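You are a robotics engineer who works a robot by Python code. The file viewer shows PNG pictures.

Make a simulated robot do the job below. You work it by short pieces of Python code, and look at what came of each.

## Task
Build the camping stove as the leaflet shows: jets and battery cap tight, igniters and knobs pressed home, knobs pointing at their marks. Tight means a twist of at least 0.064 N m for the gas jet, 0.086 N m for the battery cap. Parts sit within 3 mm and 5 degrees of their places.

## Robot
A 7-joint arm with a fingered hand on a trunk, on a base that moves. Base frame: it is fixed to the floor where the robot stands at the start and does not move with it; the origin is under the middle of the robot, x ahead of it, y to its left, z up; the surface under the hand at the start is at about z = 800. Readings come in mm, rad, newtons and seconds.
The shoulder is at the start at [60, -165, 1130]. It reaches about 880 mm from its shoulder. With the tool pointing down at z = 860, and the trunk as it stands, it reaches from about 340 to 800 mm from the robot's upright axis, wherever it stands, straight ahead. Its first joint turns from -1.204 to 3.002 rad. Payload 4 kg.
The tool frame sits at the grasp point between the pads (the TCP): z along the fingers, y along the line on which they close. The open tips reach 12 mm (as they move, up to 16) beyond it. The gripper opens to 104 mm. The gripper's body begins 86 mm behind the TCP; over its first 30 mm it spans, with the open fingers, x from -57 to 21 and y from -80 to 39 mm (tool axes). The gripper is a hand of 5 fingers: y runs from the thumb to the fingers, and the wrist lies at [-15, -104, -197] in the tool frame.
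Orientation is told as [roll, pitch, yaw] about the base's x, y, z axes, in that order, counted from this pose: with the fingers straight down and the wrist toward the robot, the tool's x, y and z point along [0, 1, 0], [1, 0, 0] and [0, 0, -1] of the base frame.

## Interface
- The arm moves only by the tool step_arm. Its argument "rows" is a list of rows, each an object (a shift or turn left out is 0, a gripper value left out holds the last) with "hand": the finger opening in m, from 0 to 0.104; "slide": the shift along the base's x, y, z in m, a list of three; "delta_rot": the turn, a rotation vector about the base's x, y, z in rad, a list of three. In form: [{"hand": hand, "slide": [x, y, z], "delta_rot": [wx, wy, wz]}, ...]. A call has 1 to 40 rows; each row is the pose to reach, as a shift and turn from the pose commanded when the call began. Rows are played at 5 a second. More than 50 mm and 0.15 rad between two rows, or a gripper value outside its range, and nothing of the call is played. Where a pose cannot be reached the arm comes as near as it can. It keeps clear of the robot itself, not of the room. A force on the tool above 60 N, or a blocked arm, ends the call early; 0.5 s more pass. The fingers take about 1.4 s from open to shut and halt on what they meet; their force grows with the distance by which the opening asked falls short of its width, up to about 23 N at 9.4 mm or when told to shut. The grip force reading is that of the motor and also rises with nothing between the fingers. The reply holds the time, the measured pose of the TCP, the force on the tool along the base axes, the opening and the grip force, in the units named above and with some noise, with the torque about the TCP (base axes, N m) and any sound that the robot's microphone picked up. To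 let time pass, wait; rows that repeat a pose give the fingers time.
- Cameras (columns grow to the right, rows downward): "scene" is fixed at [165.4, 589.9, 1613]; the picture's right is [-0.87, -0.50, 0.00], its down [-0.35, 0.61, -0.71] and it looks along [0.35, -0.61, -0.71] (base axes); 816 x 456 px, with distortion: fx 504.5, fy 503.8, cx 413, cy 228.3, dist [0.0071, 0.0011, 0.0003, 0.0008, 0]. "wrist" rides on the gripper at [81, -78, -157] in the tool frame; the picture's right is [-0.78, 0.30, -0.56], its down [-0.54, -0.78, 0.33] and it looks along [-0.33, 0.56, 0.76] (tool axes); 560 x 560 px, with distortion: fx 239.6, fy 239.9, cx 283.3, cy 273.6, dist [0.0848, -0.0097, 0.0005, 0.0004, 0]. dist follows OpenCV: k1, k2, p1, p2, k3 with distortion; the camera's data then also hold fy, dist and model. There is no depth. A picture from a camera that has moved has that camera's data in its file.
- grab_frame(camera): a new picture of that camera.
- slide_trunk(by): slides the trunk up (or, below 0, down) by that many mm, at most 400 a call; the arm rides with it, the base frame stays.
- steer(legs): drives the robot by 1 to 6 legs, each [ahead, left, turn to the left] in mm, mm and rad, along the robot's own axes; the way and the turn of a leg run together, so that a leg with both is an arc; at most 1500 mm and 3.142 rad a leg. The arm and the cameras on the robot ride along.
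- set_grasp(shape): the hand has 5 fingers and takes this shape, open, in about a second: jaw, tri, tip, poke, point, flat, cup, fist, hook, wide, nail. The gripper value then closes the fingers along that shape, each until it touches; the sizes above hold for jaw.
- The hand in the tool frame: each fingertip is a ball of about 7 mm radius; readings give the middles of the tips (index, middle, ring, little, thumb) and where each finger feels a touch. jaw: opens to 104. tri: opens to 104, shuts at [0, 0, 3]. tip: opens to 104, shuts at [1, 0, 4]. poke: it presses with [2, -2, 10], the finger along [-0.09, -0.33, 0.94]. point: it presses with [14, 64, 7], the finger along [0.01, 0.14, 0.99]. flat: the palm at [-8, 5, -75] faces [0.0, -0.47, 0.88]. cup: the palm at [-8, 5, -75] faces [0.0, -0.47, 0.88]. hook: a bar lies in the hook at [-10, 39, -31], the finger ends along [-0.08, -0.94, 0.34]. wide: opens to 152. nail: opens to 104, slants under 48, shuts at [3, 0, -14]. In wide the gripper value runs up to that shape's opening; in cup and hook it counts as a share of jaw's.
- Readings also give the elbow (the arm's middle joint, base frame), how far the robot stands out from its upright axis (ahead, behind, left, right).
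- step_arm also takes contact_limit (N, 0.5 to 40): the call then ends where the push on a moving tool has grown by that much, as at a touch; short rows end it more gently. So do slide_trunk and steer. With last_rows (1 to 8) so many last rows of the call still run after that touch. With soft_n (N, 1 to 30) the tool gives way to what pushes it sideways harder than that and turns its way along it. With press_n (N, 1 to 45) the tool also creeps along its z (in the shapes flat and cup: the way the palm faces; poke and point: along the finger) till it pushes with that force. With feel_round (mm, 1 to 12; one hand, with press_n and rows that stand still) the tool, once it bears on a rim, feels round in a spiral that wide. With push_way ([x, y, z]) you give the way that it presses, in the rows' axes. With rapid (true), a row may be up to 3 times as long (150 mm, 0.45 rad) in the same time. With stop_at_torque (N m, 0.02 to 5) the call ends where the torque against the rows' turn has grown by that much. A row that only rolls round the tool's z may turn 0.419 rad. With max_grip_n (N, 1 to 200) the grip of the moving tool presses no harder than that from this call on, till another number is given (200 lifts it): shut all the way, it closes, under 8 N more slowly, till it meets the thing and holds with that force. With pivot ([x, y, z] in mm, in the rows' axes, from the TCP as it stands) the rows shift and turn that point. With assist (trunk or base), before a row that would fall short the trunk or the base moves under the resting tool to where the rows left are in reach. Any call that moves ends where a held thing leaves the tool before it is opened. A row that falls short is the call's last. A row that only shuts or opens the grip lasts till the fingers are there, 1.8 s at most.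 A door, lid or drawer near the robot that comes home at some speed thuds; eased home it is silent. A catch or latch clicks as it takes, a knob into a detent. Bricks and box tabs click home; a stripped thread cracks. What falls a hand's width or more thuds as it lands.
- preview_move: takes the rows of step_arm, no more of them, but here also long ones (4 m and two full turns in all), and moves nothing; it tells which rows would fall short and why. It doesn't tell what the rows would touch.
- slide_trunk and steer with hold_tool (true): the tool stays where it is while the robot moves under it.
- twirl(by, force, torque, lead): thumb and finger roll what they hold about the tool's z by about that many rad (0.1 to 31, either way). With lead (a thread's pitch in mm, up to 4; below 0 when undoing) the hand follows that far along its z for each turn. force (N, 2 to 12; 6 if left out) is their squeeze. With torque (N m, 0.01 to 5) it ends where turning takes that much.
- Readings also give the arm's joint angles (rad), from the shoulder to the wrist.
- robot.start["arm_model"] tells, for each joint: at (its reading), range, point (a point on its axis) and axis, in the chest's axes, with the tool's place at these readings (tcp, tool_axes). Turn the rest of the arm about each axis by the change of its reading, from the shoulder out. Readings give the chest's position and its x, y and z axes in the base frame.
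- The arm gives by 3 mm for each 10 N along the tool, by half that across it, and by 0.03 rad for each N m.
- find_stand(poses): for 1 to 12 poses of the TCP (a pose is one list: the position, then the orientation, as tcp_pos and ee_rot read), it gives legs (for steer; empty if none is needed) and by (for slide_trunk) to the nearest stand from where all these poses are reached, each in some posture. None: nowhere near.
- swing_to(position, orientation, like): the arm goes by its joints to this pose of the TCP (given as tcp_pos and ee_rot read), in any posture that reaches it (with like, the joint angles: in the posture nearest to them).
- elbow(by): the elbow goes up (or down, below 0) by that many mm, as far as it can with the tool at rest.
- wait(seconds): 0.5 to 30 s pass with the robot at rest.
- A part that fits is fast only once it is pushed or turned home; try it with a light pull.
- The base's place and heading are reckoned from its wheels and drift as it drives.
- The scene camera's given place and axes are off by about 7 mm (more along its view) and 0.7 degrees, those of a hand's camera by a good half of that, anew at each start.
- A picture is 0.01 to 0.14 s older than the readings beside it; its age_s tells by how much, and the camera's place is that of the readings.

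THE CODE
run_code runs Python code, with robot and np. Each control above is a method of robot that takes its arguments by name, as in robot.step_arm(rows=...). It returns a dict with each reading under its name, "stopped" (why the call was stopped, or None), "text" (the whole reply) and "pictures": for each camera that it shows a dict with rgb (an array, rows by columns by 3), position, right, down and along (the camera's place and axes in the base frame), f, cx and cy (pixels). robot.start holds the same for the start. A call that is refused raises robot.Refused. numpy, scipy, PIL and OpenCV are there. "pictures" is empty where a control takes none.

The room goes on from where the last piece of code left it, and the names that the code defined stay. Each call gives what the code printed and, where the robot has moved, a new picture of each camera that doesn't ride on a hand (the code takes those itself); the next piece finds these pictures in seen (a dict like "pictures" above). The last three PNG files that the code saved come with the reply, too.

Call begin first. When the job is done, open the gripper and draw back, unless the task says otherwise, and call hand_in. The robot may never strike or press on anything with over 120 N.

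Request:
begin()

```text
The code runs in /workdir/runs/start0.
time: 0.0
tcp_pos: [303.3, -423.6, 1110.8]
ee_rot: [0.002, 0.002, -0.001]
ft_force: [0.3, -0.2, -0.4]
torque: [0.01, 0.0, -0.02]
width: 103.5
gripper_force: 0.0
shape: jaw
fingertips: [[6.4, 57.2, 2.7], [-10.9, 58.9, 4.2], [-28.2, 58.8, -0.4], [-42.9, 57.8, -18.9], [-0.2, -59.2, 2.0]]
joint angles: [-0.168, 1.22, 1.208, 2.14, 1.555, -2.004, 0.258]
elbow: [49.3, -489.1, 1031.4]
trunk travel left (down, up): [-625.0, 285.0]
robot x, y, heading: [-4.8, 0.6, -0.001]
stands out: [380.0, 240.0, 240.0, 558.0]
chest position: [0.2, -5.3, 1131.2]
chest axes: [[1.0, 0.0, -0.0006], [0.0, 1.0, 0.004], [0.0006, -0.004, 1.0]]
at 0 s; pictures: scene
```

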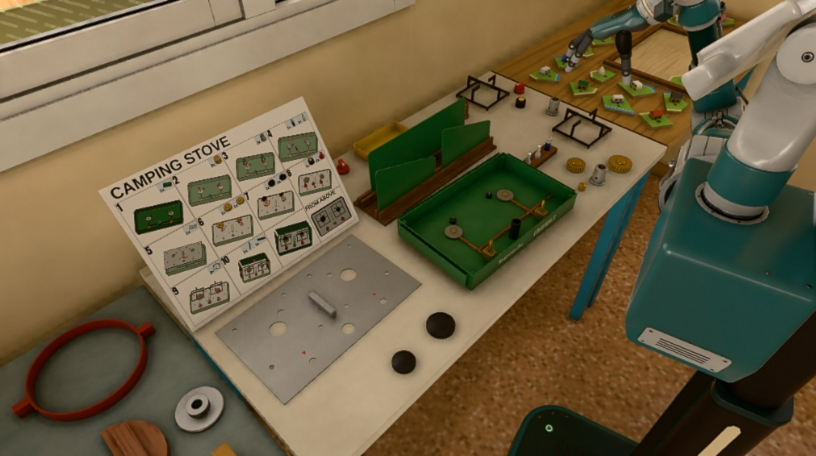

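```python
import cv2, json
from PIL import Image
print({k:(v if k not in('pictures','text') else None) for k,v in robot.start.items()})
p=robot.start['pictures']['scene']
print({k:v for k,v in p.items() if k!='rgb'})
im=Image.fromarray(p['rgb'])
im.resize((1632,912),Image.LANCZOS).save('s.png')
im.crop((90,85,370,340)).resize((1400,1275),Image.LANCZOS).save('l.png')
r=robot.grab_frame(camera='wrist')
p=r['pictures']['wrist']
print({k:v for k,v in p.items() if k!='rgb'})
Image.fromarray(p['rgb']).resize((1120,1120),Image.LANCZOS).save('w.png')
```

```text
{'stopped': None, 'text': None, 'time': 0.0, 'tcp_pos': [303.3, -423.6, 1110.8], 'ee_rot': [0.002, 0.002, -0.001], 'ft_force': [0.3, -0.2, -0.4], 'torque': [0.01, 0.0, -0.02], 'width': 103.5, 'gripper_force': 0.0, 'shape': 'jaw', 'fingertips': [[6.4, 57.2, 2.7], [-10.9, 58.9, 4.2], [-28.2, 58.8, -0.4], [-42.9, 57.8, -18.9], [-0.2, -59.2, 2.0]], 'joint angles': [-0.168, 1.22, 1.208, 2.14, 1.555, -2.004, 0.258], 'elbow': [49.3, -489.1, 1031.4], 'trunk travel left (down, up)': [-625.0, 285.0], 'robot x, y, heading': [-4.8, 0.6, -0.001], 'stands out': [380.0, 240.0, 240.0, 558.0], 'chest position': [0.2, -5.3, 1131.2], 'chest axes': [[1.0, 0.0, -0.0006], [0.0, 1.0, 0.004], [0.0006, -0.004, 1.0]], 'pictures': None, 'arm_model': {'at': [-0.16685, 1.22016, 1.20759, 2.13942, 1.55439, -2.00311, 0.25918], 'range': [[-1.15192, 2.96706], [-0.40143, 2.56563], [-2.56563, 2.56563], [0.03491, 2.51327], [-2.86234, 2.86234], [-2.00713, 2.00713], [-3.00197, 3.00197]], 'point': [[59.3, -90.4, 0.3], [59.3, -160.4, 0.6], [53.5, -256.4, -33.6], [49.9, -486.6, -97.2], [100.1, -481.4, -5.9], [197.7, -429.5, 181.6], [230.8, -429.8, 137.7]], 'axis': [[0.0, -1.0, 0.004], [-0.9862, 0.0007, 0.1654], [-0.0568, -0.9405, -0.335], [-0.8667, -0.1201, 0.4842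], [0.4482, 0.2385, 0.8615], [0.2047, -0.9655, 0.1608], [0.6023, -0.0053, -0.7983]], 'slides': [False, False, False, False, False, False, False], 'tcp': [302.2, -415.8, -15.7], 'tool_axes': [[-0.0001, 1.0, -0.0067], [1.0, 0.0001, 0.0006], [0.0006, -0.0067, -1.0]]}}
{'position': array([ 165.4,  589.9, 1613. ]), 'right': array([-0.868 , -0.4966,  0.    ]), 'down': array([-0.3513,  0.614 , -0.7068]), 'along': array([ 0.351 , -0.6135, -0.7074]), 'f': 504.5, 'cx': 413.0, 'cy': 228.3, 'fy': 503.8, 'dist': array([0.0071, 0.0011, 0.0003, 0.0008, 0.    ]), 'model': 'radial', 'age_s': 0.074}
{'position': array([ 224.7, -344.8, 1267.8]), 'right': array([ 0.2959, -0.777 ,  0.5557]), 'down': array([-0.7759, -0.5348, -0.3347]), 'along': array([ 0.5572, -0.3321, -0.7611]), 'f': 239.6, 'cx': 283.3, 'cy': 273.6, 'fy': 239.9, 'dist': array([ 0.0848, -0.0097,  0.0005,  0.0004,  0.    ]), 'model': 'radial', 'age_s': 0.044}
at 0 s; pictures: s.png, l.png, w.png
```

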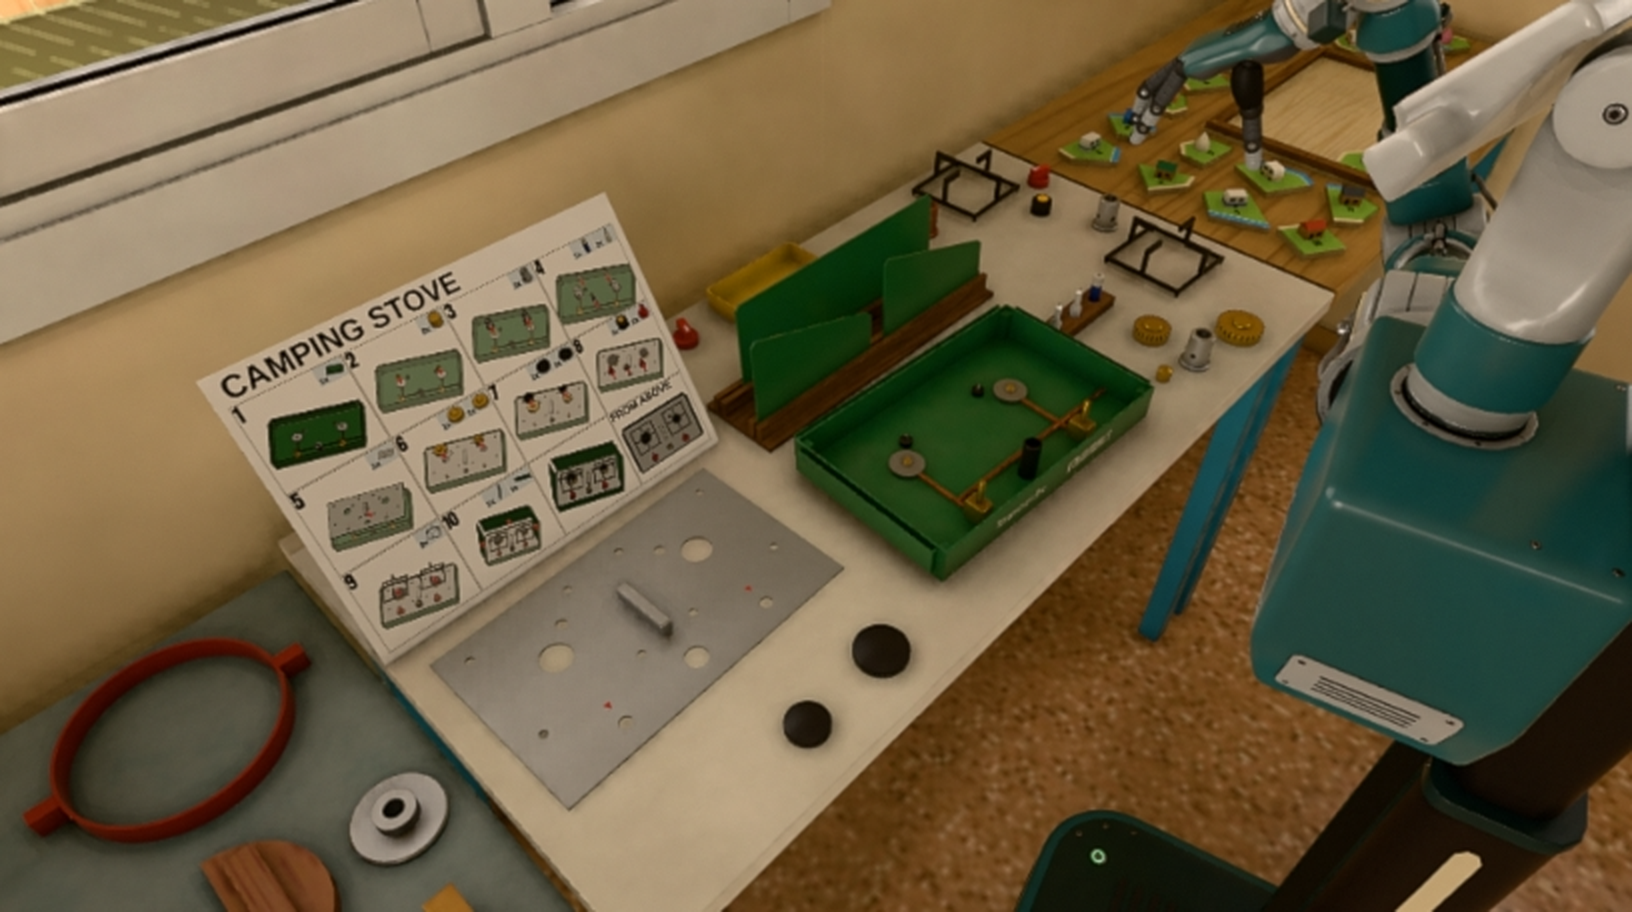

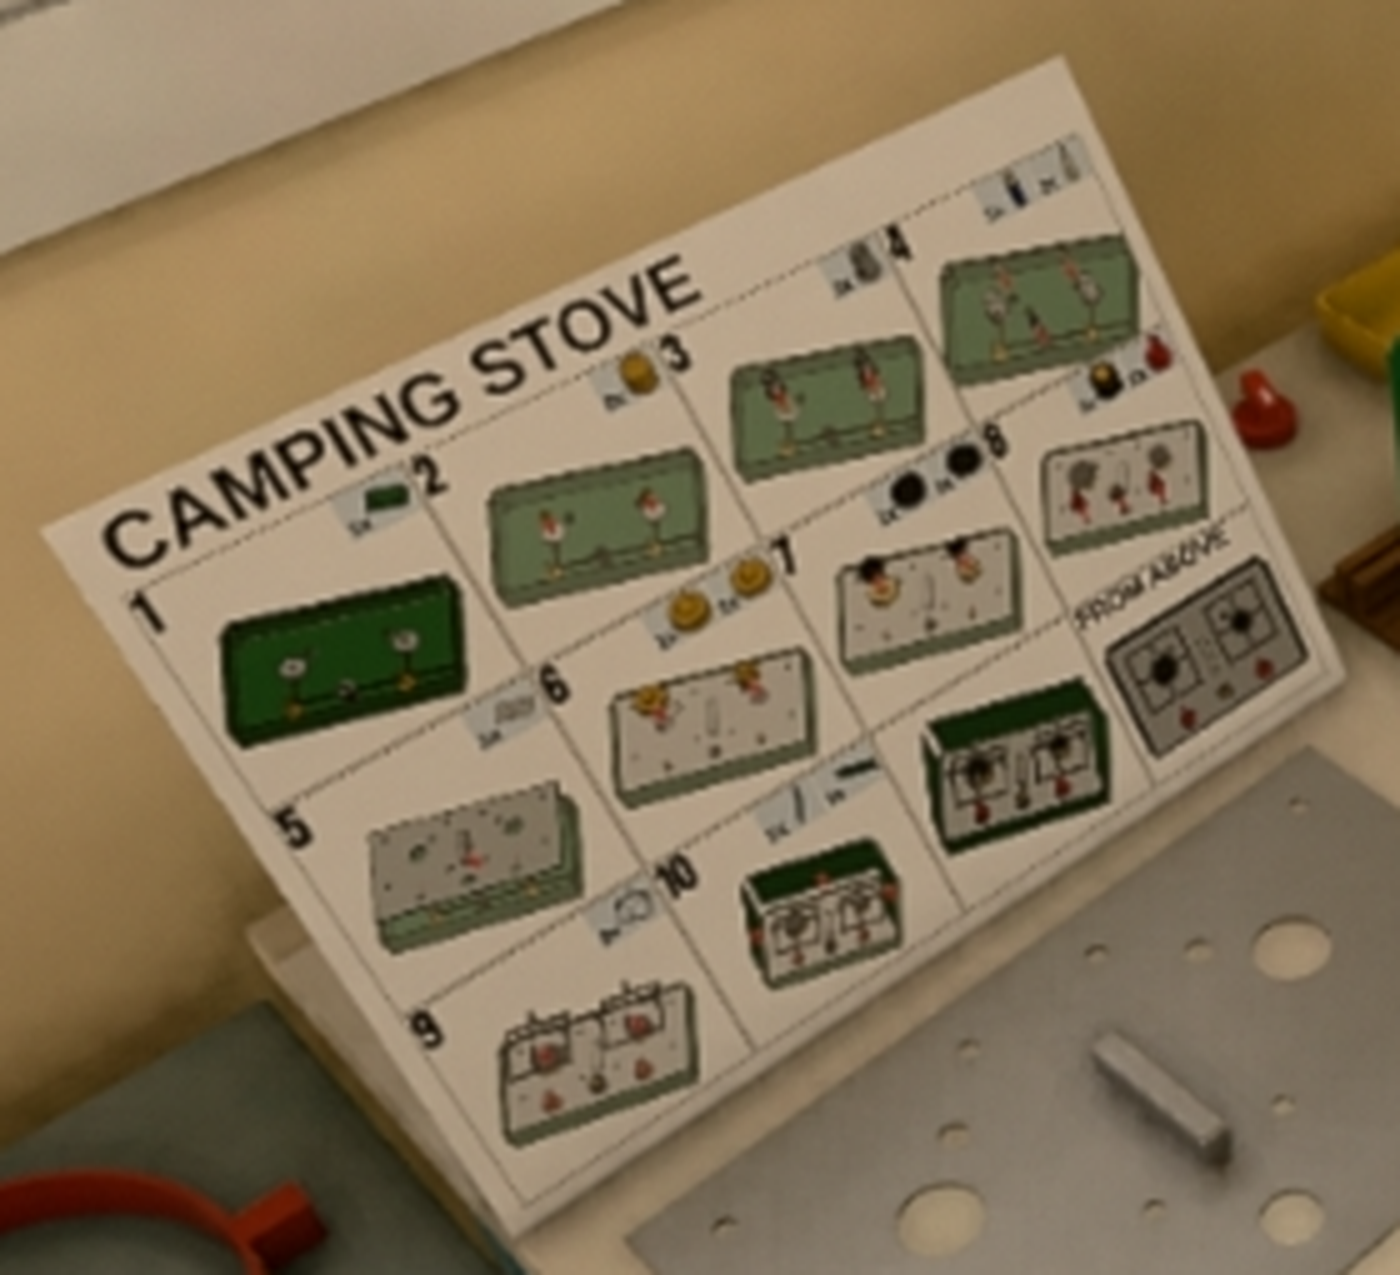

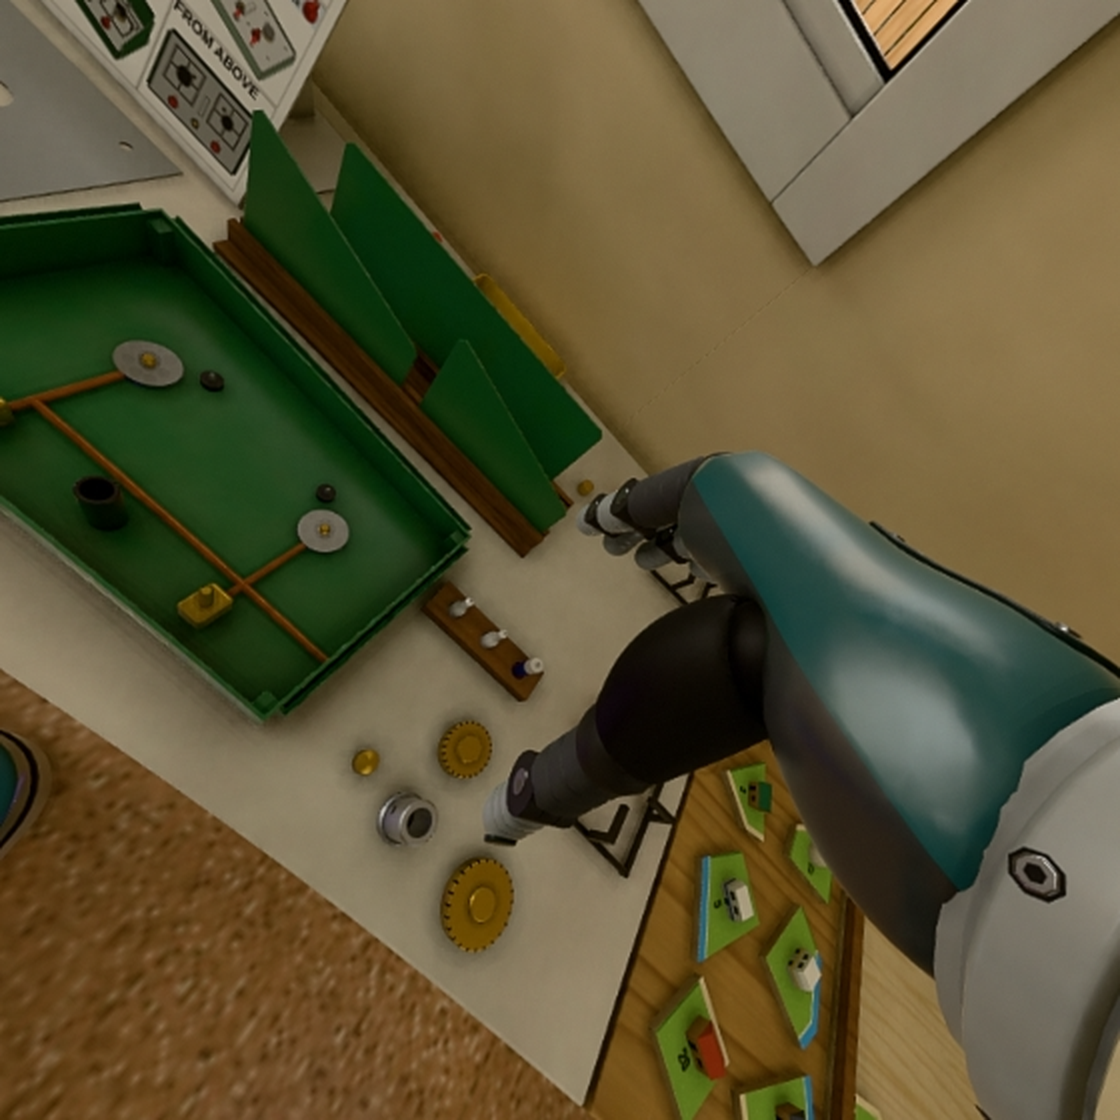

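```python
open('h.py','w').write('''
import numpy as np, cv2, time
from PIL import Image, ImageDraw
from scipy.spatial.transform import Rotation as Ro
R0=np.array([[0,1,0],[1,0,0],[0,0,-1.]]).T
def rpy2R(e): return Ro.from_euler('xyz',e).as_matrix()@R0
def R2rpy(R): return Ro.from_matrix(R@R0.T).as_euler('xyz')
def K(p): return np.array([[p['f'],0,p['cx']],[0,p['fy'],p['cy']],[0,0,1.]])
def camR(p):
    M=np.array([p['right'],p['down'],p['along']]).T
    u,s,vt=np.linalg.svd(M); return u@vt
def ray(p,uv):
    x=cv2.undistortPointsIter(np.array([[uv]],float),K(p),np.array(p['dist'],float),None,None,(3,50,1e-8))[0,0]
    d=camR(p)@np.array([x[0],x[1],1.]); return d/np.linalg.norm(d)
def onz(p,uv,z):
    d=ray(p,uv); o=np.array(p['position']); return o+d*(z-o[2])/d[2]
def proj(p,X):
    X=np.atleast_2d(np.array(X,float)); Xc=(X-np.array(p['position']))@camR(p)
    uv,_=cv2.projectPoints(Xc,np.zeros(3),np.zeros(3),K(p),np.array(p['dist'],float)); return uv[:,0]
def tri(obs):
    A=np.zeros((3,3));b=np.zeros(3)
    for p,uv in obs:
        d=ray(p,uv);M=np.eye(3)-np.outer(d,d);A+=M;b+=M@np.array(p['position'])
    X=np.linalg.solve(A,b)
    return X,[float(np.linalg.norm(proj(p,X)[0]-uv)) for p,uv in obs]
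''')
exec(open('h.py').read())
np.set_printoptions(precision=1,suppress=True,linewidth=150)
S0=robot.start['pictures']['scene']; W0=p
pts={'leaf bl':(388,664),'leaf br':(716,444),'plate1':(432,665),'plate2':(705,470),'plate3':(843,568),'plate4':(569,808),'tray fl':(942,578),'tray fr':(1148,405),'tray bl':(798,470),'table fr':(1332,295),'table br':(985,143),'table bl':(280,543),'cap1':(881,653),'cap2':(807,726),'knob1':(686,338),'knob2':(1038,182),'batcap':(1041,210),'tube1':(1104,225),'tube2':(1195,362),'jet':(1163,377),'crown1':(1151,334),'crown2':(1240,332),'grate1':(965,195),'grate2':(1163,265),'ign':(1080,318)}
for k,v in pts.items(): print(k,onz(S0,(v[0]/2,v[1]/2),800))
for nm,a,b in [('table fr',(1332,295),(586,1106)),('jet',(1163,373),(366,762)),('crown2',(1240,322),(482,905)),('stud',(906,460),(149,359)),('stud',(1010,388),(325,529))]:
    print(nm,tri([(S0,np.array(a)/2-.25),(W0,np.array(b)/2-.25)]))
```

```text
leaf bl [790.2 330.7 800. ]
leaf br [689.2 -70.  800. ]
plate1 [753.4 310.9 800. ]
plate2 [676.3 -29.1 800. ]
plate3 [473.4  16.5 800. ]
plate4 [548.7 356.9 800. ]
tray fl [379.8 -22.1 800. ]
tray fr [ 277.3 -382.9  800. ]
tray bl [585.5 -81.  800. ]
table fr [ 128.9 -723.4  800. ]
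table br [ 705.1 -881.7  800. ]
table bl [1002.   280.2  800. ]
cap1 [391.8  88.8 800. ]
cap2 [413.5 190.7 800. ]
knob1 [ 833.3 -213.5  800. ]
knob2 [ 583.1 -807.1  800. ]
batcap [ 549.  -732.2  800. ]
tube1 [ 453.1 -739.1  800. ]
tube2 [ 250.5 -491.   800. ]
jet [ 276.8 -442.6  800. ]
crown1 [ 315.3 -519.2  800. ]
crown2 [ 216.6 -580.3  800. ]
grate1 [ 666.1 -715.2  800. ]
grate2 [ 347.5 -680.5  800. ]
ign [ 406.6 -506.2  800. ]
table fr (array([ 120.9, -740.3,  795.2]), [3.9490693925826457, 9.426103276933594])
jet (array([ 272.5, -445.8,  803.6]), [2.8866775287503827, 4.896905050773234])
crown2 (array([ 213.5, -584.4,  813.9]), [3.451812198477056, 6.597624316915266])
stud (array([ 476.4, -136.9,  818.5]), [1.837367117223375, 2.6214858102644323])
stud (array([ 424.6, -312.5,  813.8]), [1.7648234813885626, 2.4209350717241067])
at 0 s; pictures: none, as the robot has not moved
```

```python
open('m.py','w').write('''
class St: pass
st=St(); st.last=robot.start
st.p=np.array(robot.start['tcp_pos']); st.R=rpy2R(robot.start['ee_rot'])
def show(r,full=False):
    s=f"t={r['time']} pos={r['tcp_pos']} rot={r['ee_rot']} F={r['ft_force']} T={r['torque']} w={r['width']} gf={r['gripper_force']} stop={r['stopped']}"
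    known=('time','tcp_pos','ee_rot','ft_force','torque','width','gripper_force','shape','fingertips','joint angles','elbow','trunk travel','robot x','stands out','chest ')
    ex=[l for l in r['text'].split('\\n') if l.strip() and (full or not l.startswith(known))]
    print(s, ' | '.join(ex))
def sync(r):
    st.last=r; st.p=np.array(r['tcp_pos']); st.R=rpy2R(r['ee_rot'])
def mkrows(p0,Ra,p1,Rb,step=40,rstep=0.12,hand=None):
    d=np.array(p1,float)-p0; w=Ro.from_matrix(Rb@Ra.T).as_rotvec()
    n=max(1,int(np.ceil(np.linalg.norm(d)/step)),int(np.ceil(np.linalg.norm(w)/rstep)))
    rows=[]
    for i in range(1,n+1):
        row={'slide':(d*i/n/1000).tolist(),'delta_rot':(w*i/n).tolist()}
        if hand is not None: row['hand']=hand/1000
        rows.append(row)
    return rows
def go(p=None,R=None,step=40,rstep=0.12,hand=None,hold=0,q=False,**kw):
    p=st.p.copy() if p is None else np.array(p,float); R=st.R.copy() if R is None else R
    rows=mkrows(st.p,st.R,p,R,step,rstep,hand)
    if len(rows)+hold>40:
        f=(39-hold)/len(rows)
        pm=st.p+(p-st.p)*f; Rm=Ro.from_rotvec(Ro.from_matrix(R@st.R.T).as_rotvec()*f).as_matrix()@st.R
        r=go(pm,Rm,step,rstep,hand,0,q,**kw)
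        if r['stopped']: return r
        return go(p,R,step,rstep,hand,hold,q,**kw)
    rows+= [rows[-1]]*hold
    r=robot.step_arm(rows=rows,**kw); st.last=r
    if r['stopped'] or kw.get('press_n') or kw.get('soft_n') or np.linalg.norm(np.array(r['tcp_pos'])-p)>8: sync(r)
    else: st.p=p; st.R=R
    if not q or r['stopped']: show(r)
    return r
def rel(d,**kw): return go(st.p+np.array(d,float),**kw)
def prev(p,R):
    r=robot.preview_move(rows=mkrows(st.p,st.R,p,R,100,0.3)); print(r['text']); return r
def snap(name=None,sc=2,cam='wrist'):
    r=robot.grab_frame(camera=cam); p=r['pictures'][cam]
    if name:
        im=Image.fromarray(p['rgb']); im.resize((im.width*sc,im.height*sc),Image.LANCZOS).save(name+'.png')
    return p
def crop(p,box,sc,name):
    im=Image.fromarray(p['rgb']).crop(box); im.resize((int(im.width*sc),int(im.height*sc)),Image.LANCZOS).save(name+'.png')
''')
exec(open('m.py').read())
from scipy.optimize import least_squares
bl=onz(S0,(194,332),803);br=onz(S0,(358,222),803)
e=(br-bl)/np.linalg.norm(br-bl); n=np.array([-e[1],e[0],0])
f=lambda x: np.r_[proj(S0,bl+n*x[0]+[0,0,x[1]])[0]-[98.5,190.5],proj(S0,br+n*x[0]+[0,0,x[1]])[0]-[302.5,97]]
s=least_squares(f,[100,200]);print(bl,br,e*100,n*100,s.x,s.fun)
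Rc=rpy2R(robot.start['ee_rot']).T@camR(W0); tc=rpy2R(robot.start['ee_rot']).T@(W0['position']-np.array(robot.start['tcp_pos']))
print(np.round(Rc*1000),tc)
```

```text
[787.9 331.6 803. ] [687.2 -67.6 803. ] [-24.5 -97.    0. ] [ 97.  -24.5   0. ] [143.7 265.5] [ 1.7 -0.3 -0.8 -0.6]
[[-776. -536. -333.]
 [ 296. -775.  559.]
 [-558.  335.  759.]] [  79.   -79.  -156.7]
at 0 s; pictures: none, as the robot has not moved
```

```python
TC=np.array([81,-78,-157.])
def tcp_for_cam(c,R): return np.array(c,float)-R@TC
R=rpy2R([0,-0.4,0.35])
print((R@Rc).T*100)
pt=tcp_for_cam([560,150,1130],R);print(pt)
prev([430,-200,1110],rpy2R([0,-0.3,0.2]))
prev(pt,R)
print(robot.find_stand(poses=[list(pt)+[0,-0.4,0.35]])['text'])
```

```text
[[ 31.8 -71.   62.9]
 [-36.4 -70.4 -61. ]
 [ 87.6  -3.5 -48.2]]
[ 712.7  119.5 1015.8]
every row is in reach
fingertips at the last pose, as now bent (base frame): [[484.0, -183.0, 1125.0], [488.0, -199.0, 1124.0], [490.0, -216.0, 1128.0], [486.0, -232.0, 1146.0], [375.0, -211.0, 1091.0]]
would fall short: row 6, 7 (row 6: joint 1, 2 at its end (1 is at the shoulder); short by 45.0 mm and 0.035 rad; another posture of the arm reaches the last pose; with assist the robot looks for a place from which the rows are in reach)
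fingertips at the last pose, as now bent (base frame): [[761.0, 144.0, 1036.0], [769.0, 128.0, 1036.0], [773.0, 112.0, 1039.0], [769.0, 95.0, 1056.0], [662.0, 101.0, 991.0]]
legs: [[75.0, 0.0, 0.0]]
by: 0.0
at 0 s; pictures: scene
```

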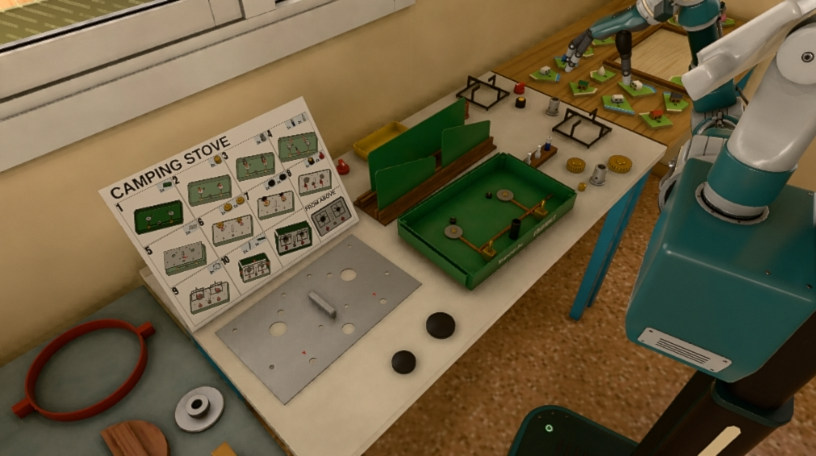

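```python
go([430,-200,1110],rpy2R([0,-0.3,0.2]))
Wa=snap('a')
R=rpy2R([0,-0.4,0.5])
prev([620,20,1030],R)
go([620,20,1030],R)
Wb=snap('b'); print(st.last['joint angles'],st.last['elbow'])
```

```text
t=2.0 pos=[430.0, -203.4, 1110.8] rot=[-0.005, -0.296, 0.199] F=[0.0, -0.1, 1.0] T=[0.05, -0.01, -0.01] w=103.7 gf=0.0 stop=None joints allow a turn about the tool's z of: [2.094, -3.84]
every row is in reach
fingertips at the last pose, as now bent (base frame): [[665.0, 52.0, 1050.0], [674.0, 37.0, 1050.0], [681.0, 22.0, 1054.0], [680.0, 4.0, 1070.0], [573.0, -6.0, 1006.0]]
t=4.5 pos=[621.4, 17.1, 1030.3] rot=[-0.005, -0.401, 0.501] F=[-0.7, 0.5, 0.3] T=[-0.04, 0.03, 0.03] w=103.7 gf=0.0 stop=None joints allow a turn about the tool's z of: [0.175, -0.175]
[-1.018, 2.564, 0.997, 1.871, 0.822, -0.562, 1.386] [316.3, -338.0, 1276.7]
at 5 s; pictures: scene, a.png, b.png
```

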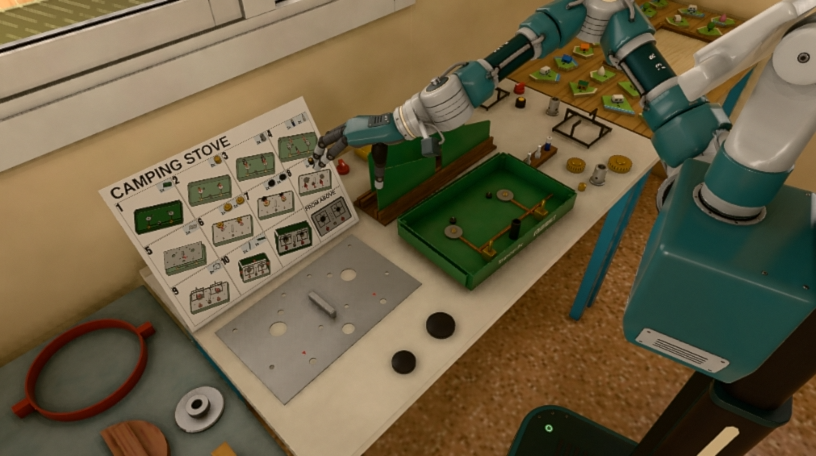

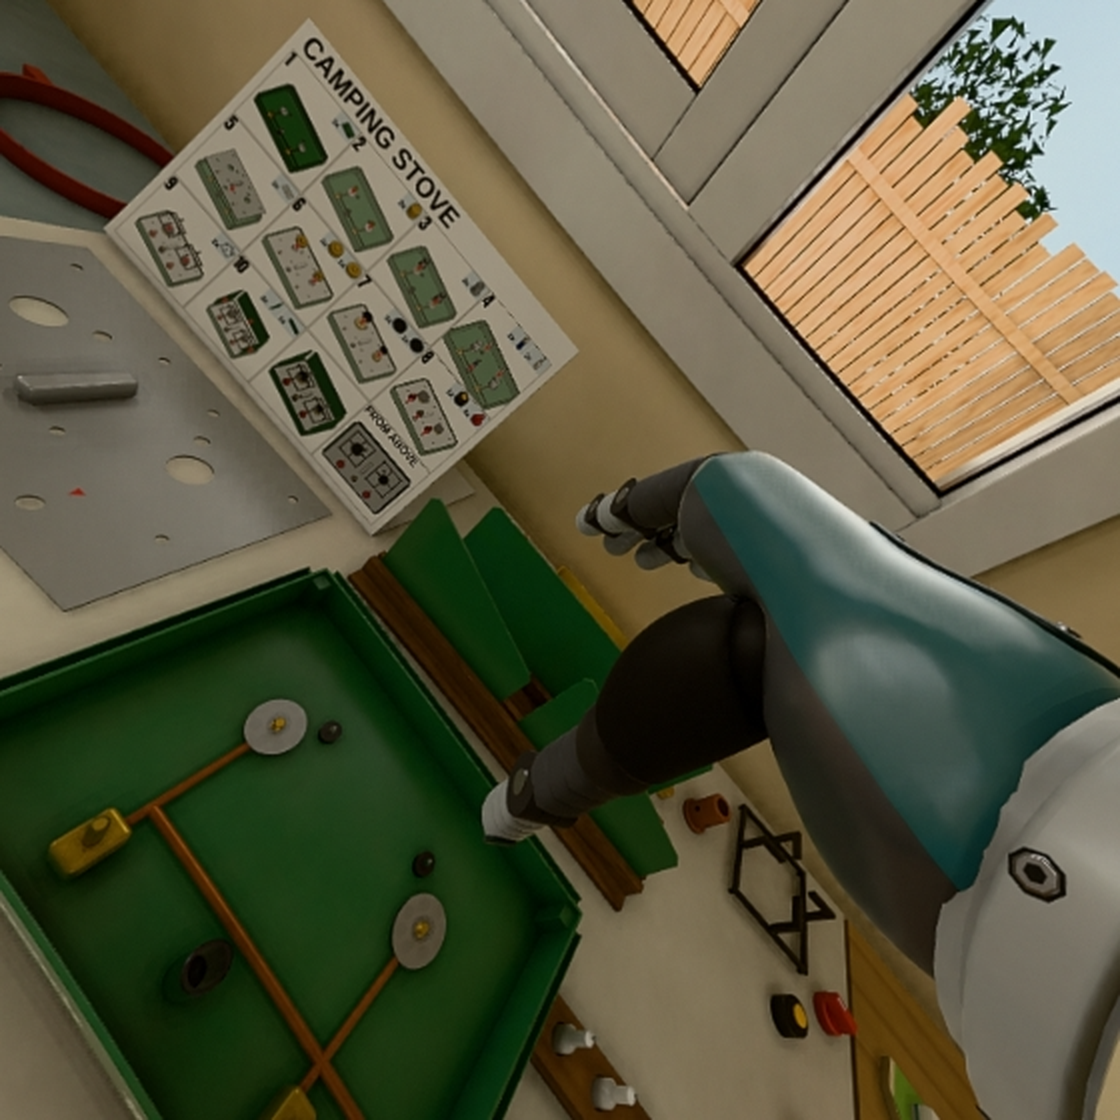

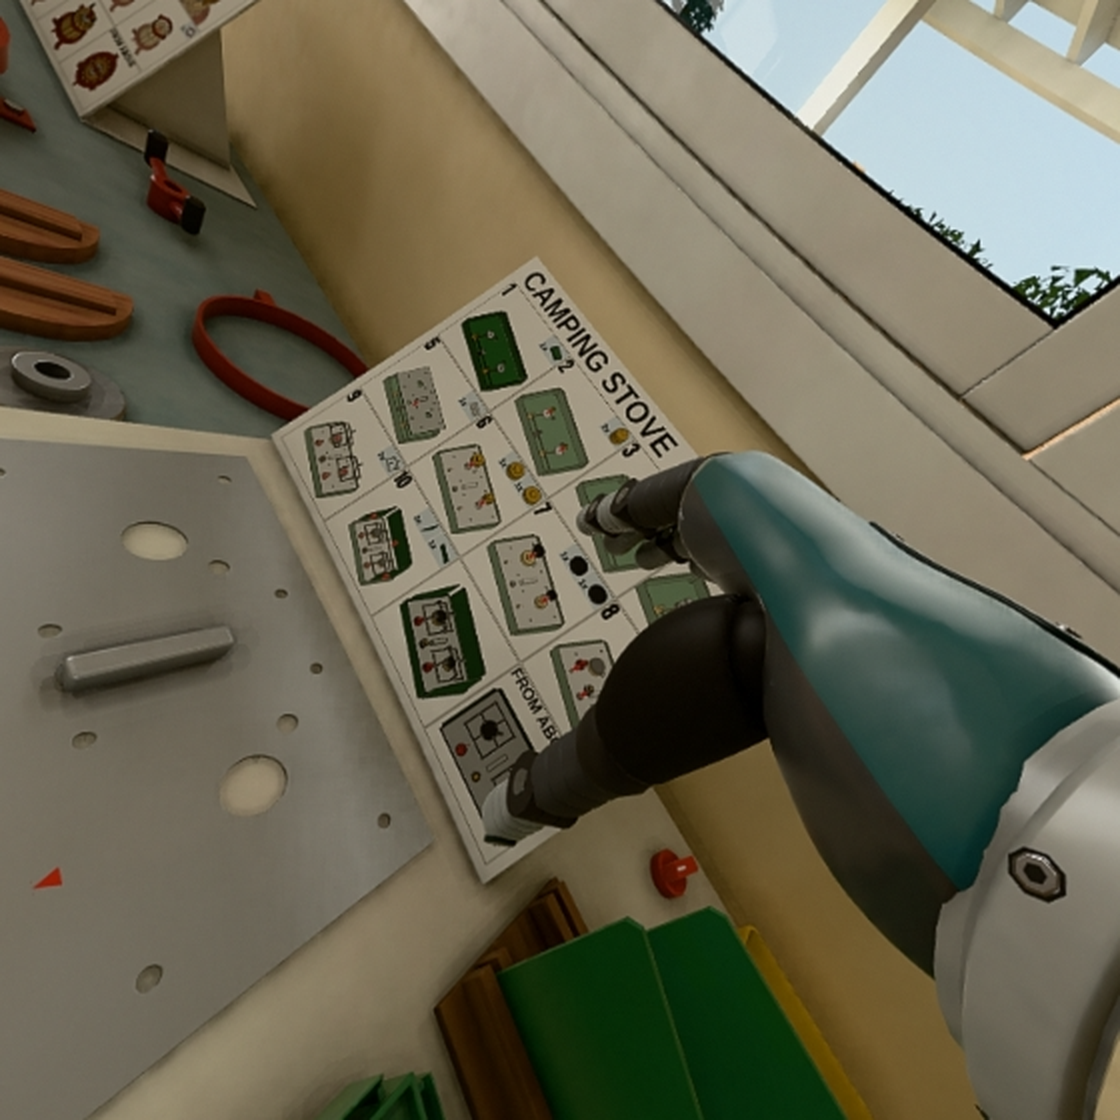

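```python
R=rpy2R([0,-0.25,0.0])
prev([680,-60,1010],R)
go([680,-60,1010],R)
Wc=snap('c'); print(st.last['joint angles'],st.last['elbow'])
```

```text
would fall short: row 2 (row 2: joint 1, 2 at its end (1 is at the shoulder); short by 24.0 mm and 0.14 rad; another posture of the arm reaches the last pose; with assist the robot looks for a place from which the rows are in reach)
fingertips at the last pose, as now bent (base frame): [[737.0, -54.0, 1022.0], [738.0, -71.0, 1021.0], [737.0, -88.0, 1025.0], [730.0, -103.0, 1043.0], [623.0, -60.0, 994.0]]
t=6.5 pos=[663.4, -42.1, 1014.8] rot=[0.01, -0.286, 0.123] F=[-0.4, 0.0, 0.0] T=[-0.02, -0.01, -0.03] w=103.7 gf=0.1 stop=None out of reach, approached as far as the arm can: row 4 (row 4: joint 1, 2 at its end (1 is at the shoulder); short by 5.0 mm and 0.035 rad) | joints allow a turn about the tool's z of: [0.0, -0.524]
[-1.145, 2.564, 1.136, 1.731, 0.958, -0.904, 1.36] [334.1, -334.2, 1244.5]
at 6 s; pictures: scene, c.png
```

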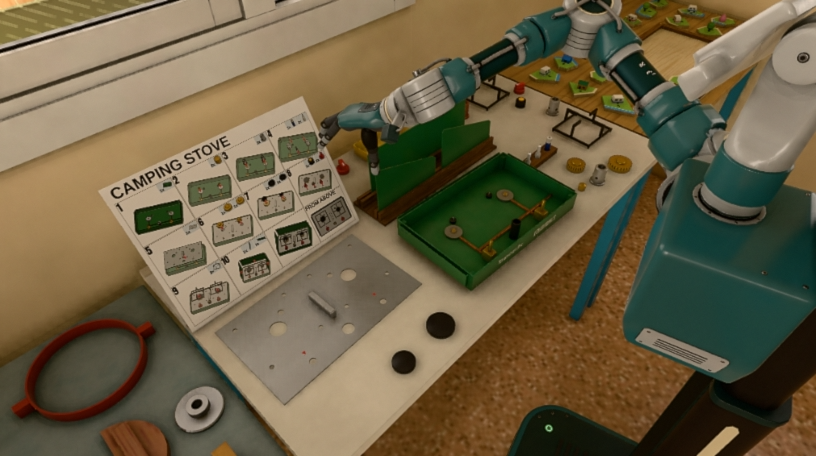

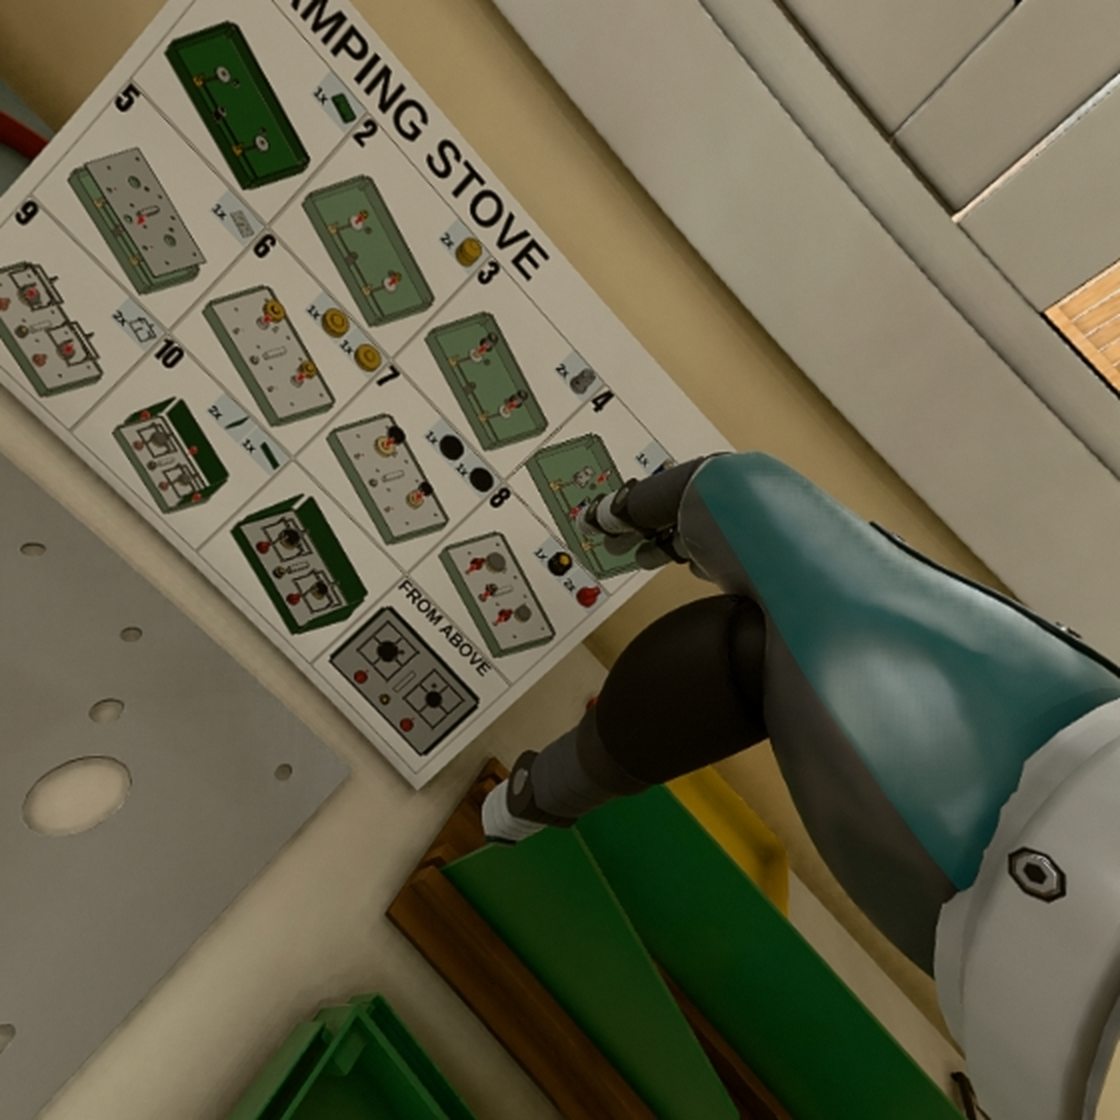

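```python
def rectify(p,o,ex,ey,w,h,res):
    u,v=np.meshgrid(np.arange(int(w/res))*res,np.arange(int(h/res))*res)
    X=o+u[...,None]*ex+v[...,None]*ey
    uv=proj(p,X.reshape(-1,3)).reshape(*u.shape,2).astype(np.float32)
    return cv2.remap(p['rgb'],uv[...,0],uv[...,1],cv2.INTER_LANCZOS4)
up=n*143.7+np.array([0,0,265.5]);L=np.linalg.norm(up);up/=L
o=bl+up*L
im=rectify(Wc,o+up*0-e*10,e,-up,440,320,0.25)
im=np.clip(im.astype(float)*1.5,0,255).astype(np.uint8)
Image.fromarray(im).save('l.png')
Image.fromarray(im[560:1280,800:1760]).resize((1440,1080),Image.LANCZOS).save('l2.png')
```

```text
at 6 s; pictures: l.png, l2.png
```

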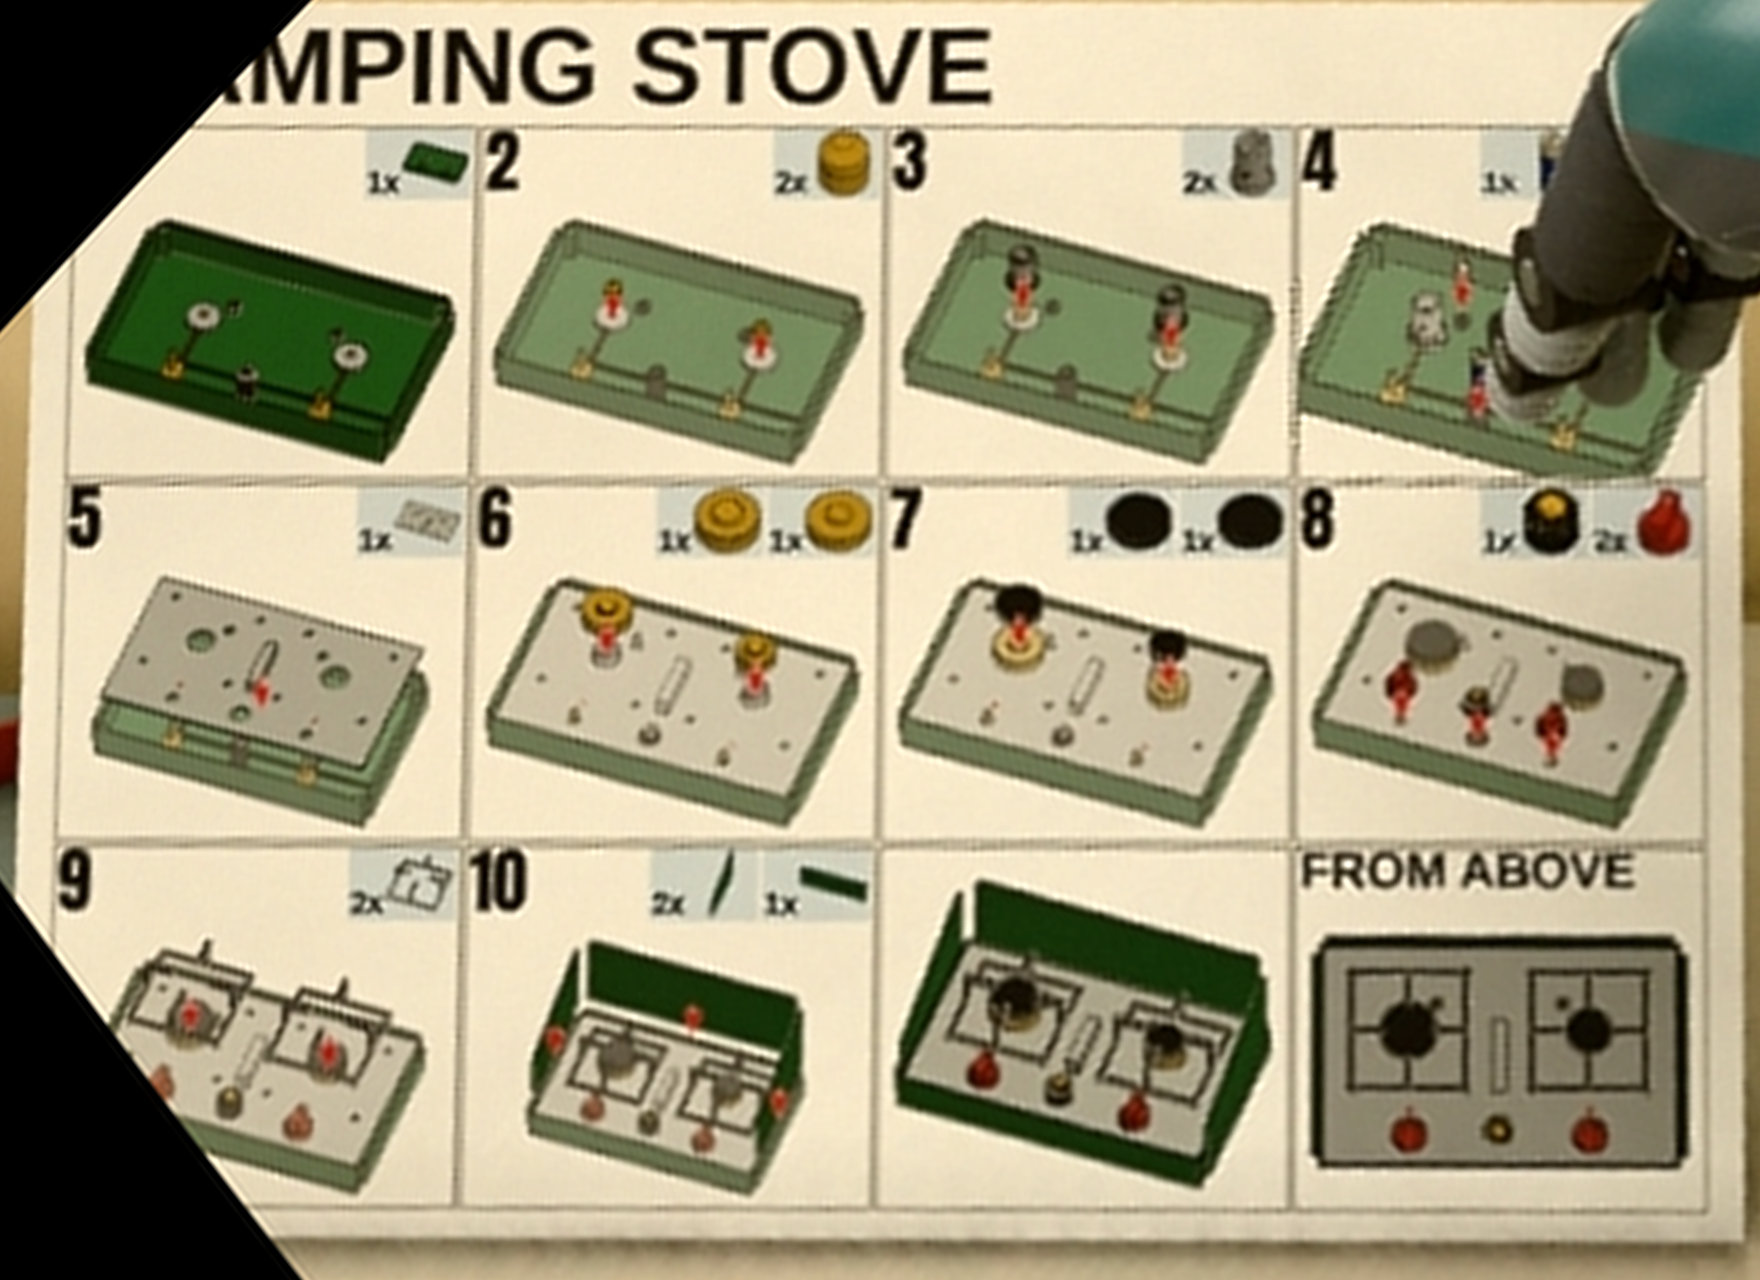

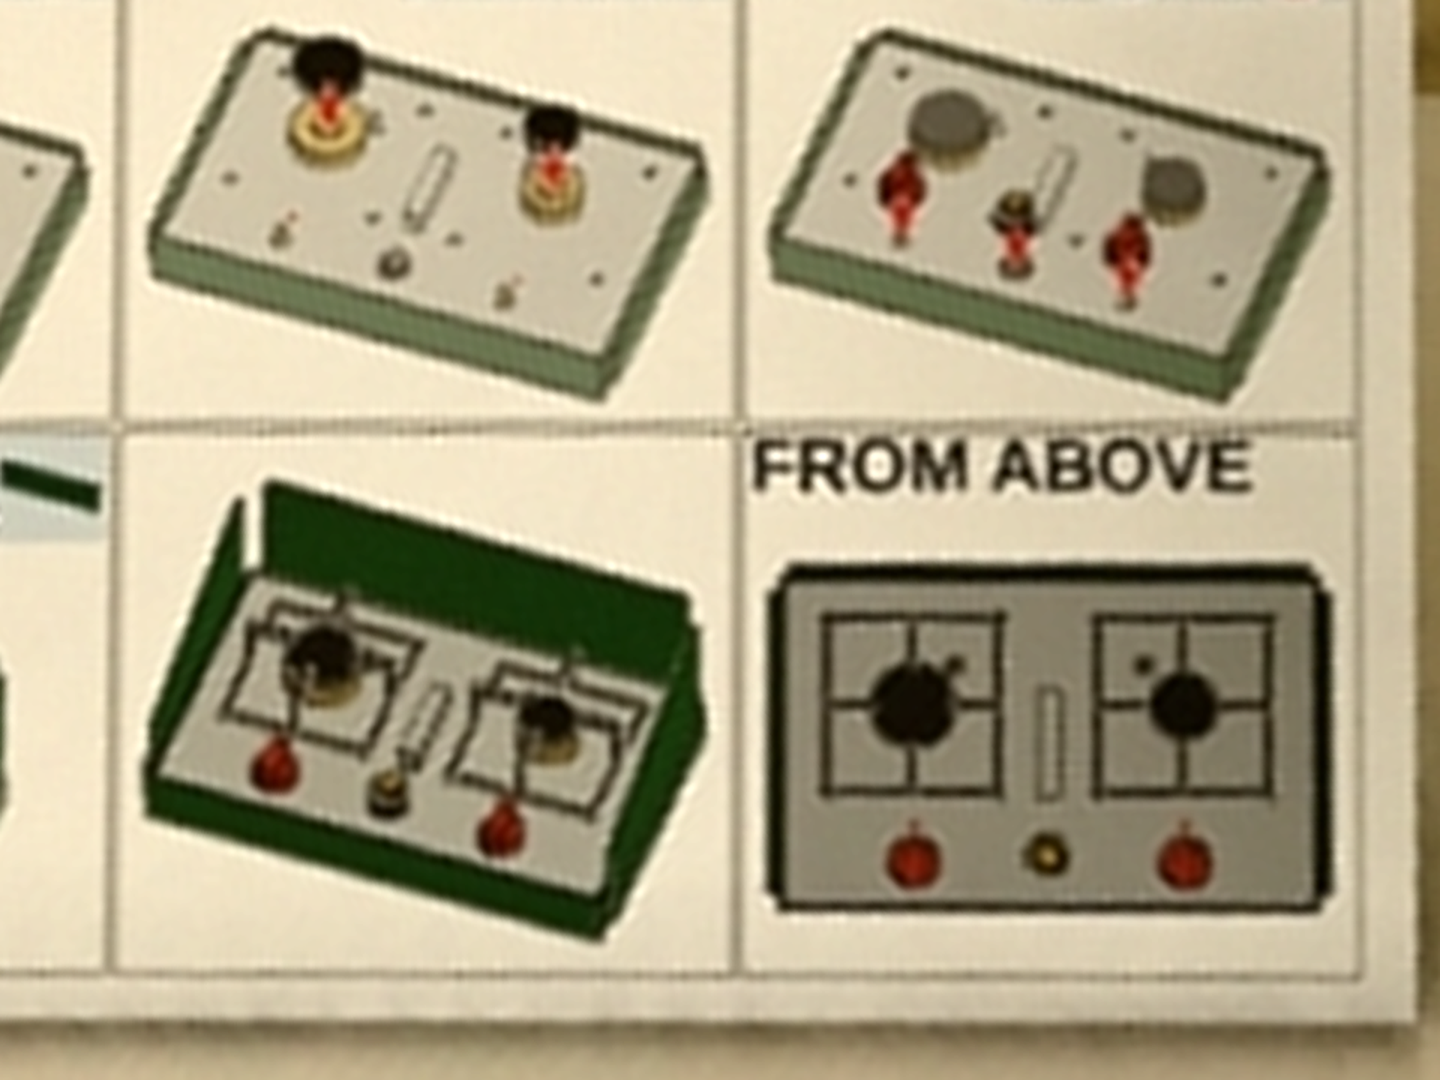

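```python
go([640,-60,1050],rpy2R([0,-0.35,0.15]))
r=robot.elbow(by=-120);show(r);print(r['joint angles'],r['elbow']);sync(r)
R=rpy2R([0,-0.3,-0.05])
prev([700,-130,1050],R)
go([700,-130,1050],R)
Wd=snap('c'); print(st.last['joint angles'],st.last['elbow'])
im=rectify(Wd,o+up*0+e*180,e,-up,250,320,0.22)
im=np.clip(im.astype(float)*1.4,0,255).astype(np.uint8)
Image.fromarray(im).save('l.png')
```

```text
t=7.3 pos=[637.2, -59.4, 1050.7] rot=[0.004, -0.353, 0.149] F=[-0.3, 0.3, 0.1] T=[-0.02, -0.02, 0.0] w=103.7 gf=0.1 stop=None joints allow a turn about the tool's z of: [0.349, -0.524]
t=8.2 pos=[637.4, -59.3, 1051.0] rot=[0.002, -0.351, 0.147] F=[-0.7, -0.5, 0.0] T=[0.0, -0.03, 0.02] w=103.7 gf=0.0 stop=None out of reach, approached as far as the arm can: row 1
[-1.15, 2.438, 1.258, 1.866, 0.906, -0.986, 1.311] [309.0, -369.1, 1233.3]
every row is in reach
fingertips at the last pose, as now bent (base frame): [[760.0, -126.0, 1065.0], [760.0, -143.0, 1064.0], [758.0, -160.0, 1068.0], [750.0, -175.0, 1086.0], [647.0, -127.0, 1031.0]]
t=9.2 pos=[703.6, -131.7, 1052.0] rot=[0.0, -0.297, -0.046] F=[-0.2, 1.0, -0.1] T=[0.0, 0.03, -0.02] w=103.7 gf=0.2 stop=None joints allow a turn about the tool's z of: [0.349, -1.396]
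[-1.08, 2.492, 1.094, 1.599, 1.056, -0.916, 1.258] [313.9, -354.1, 1255.8]
at 9 s; pictures: scene, c.png, l.png
```

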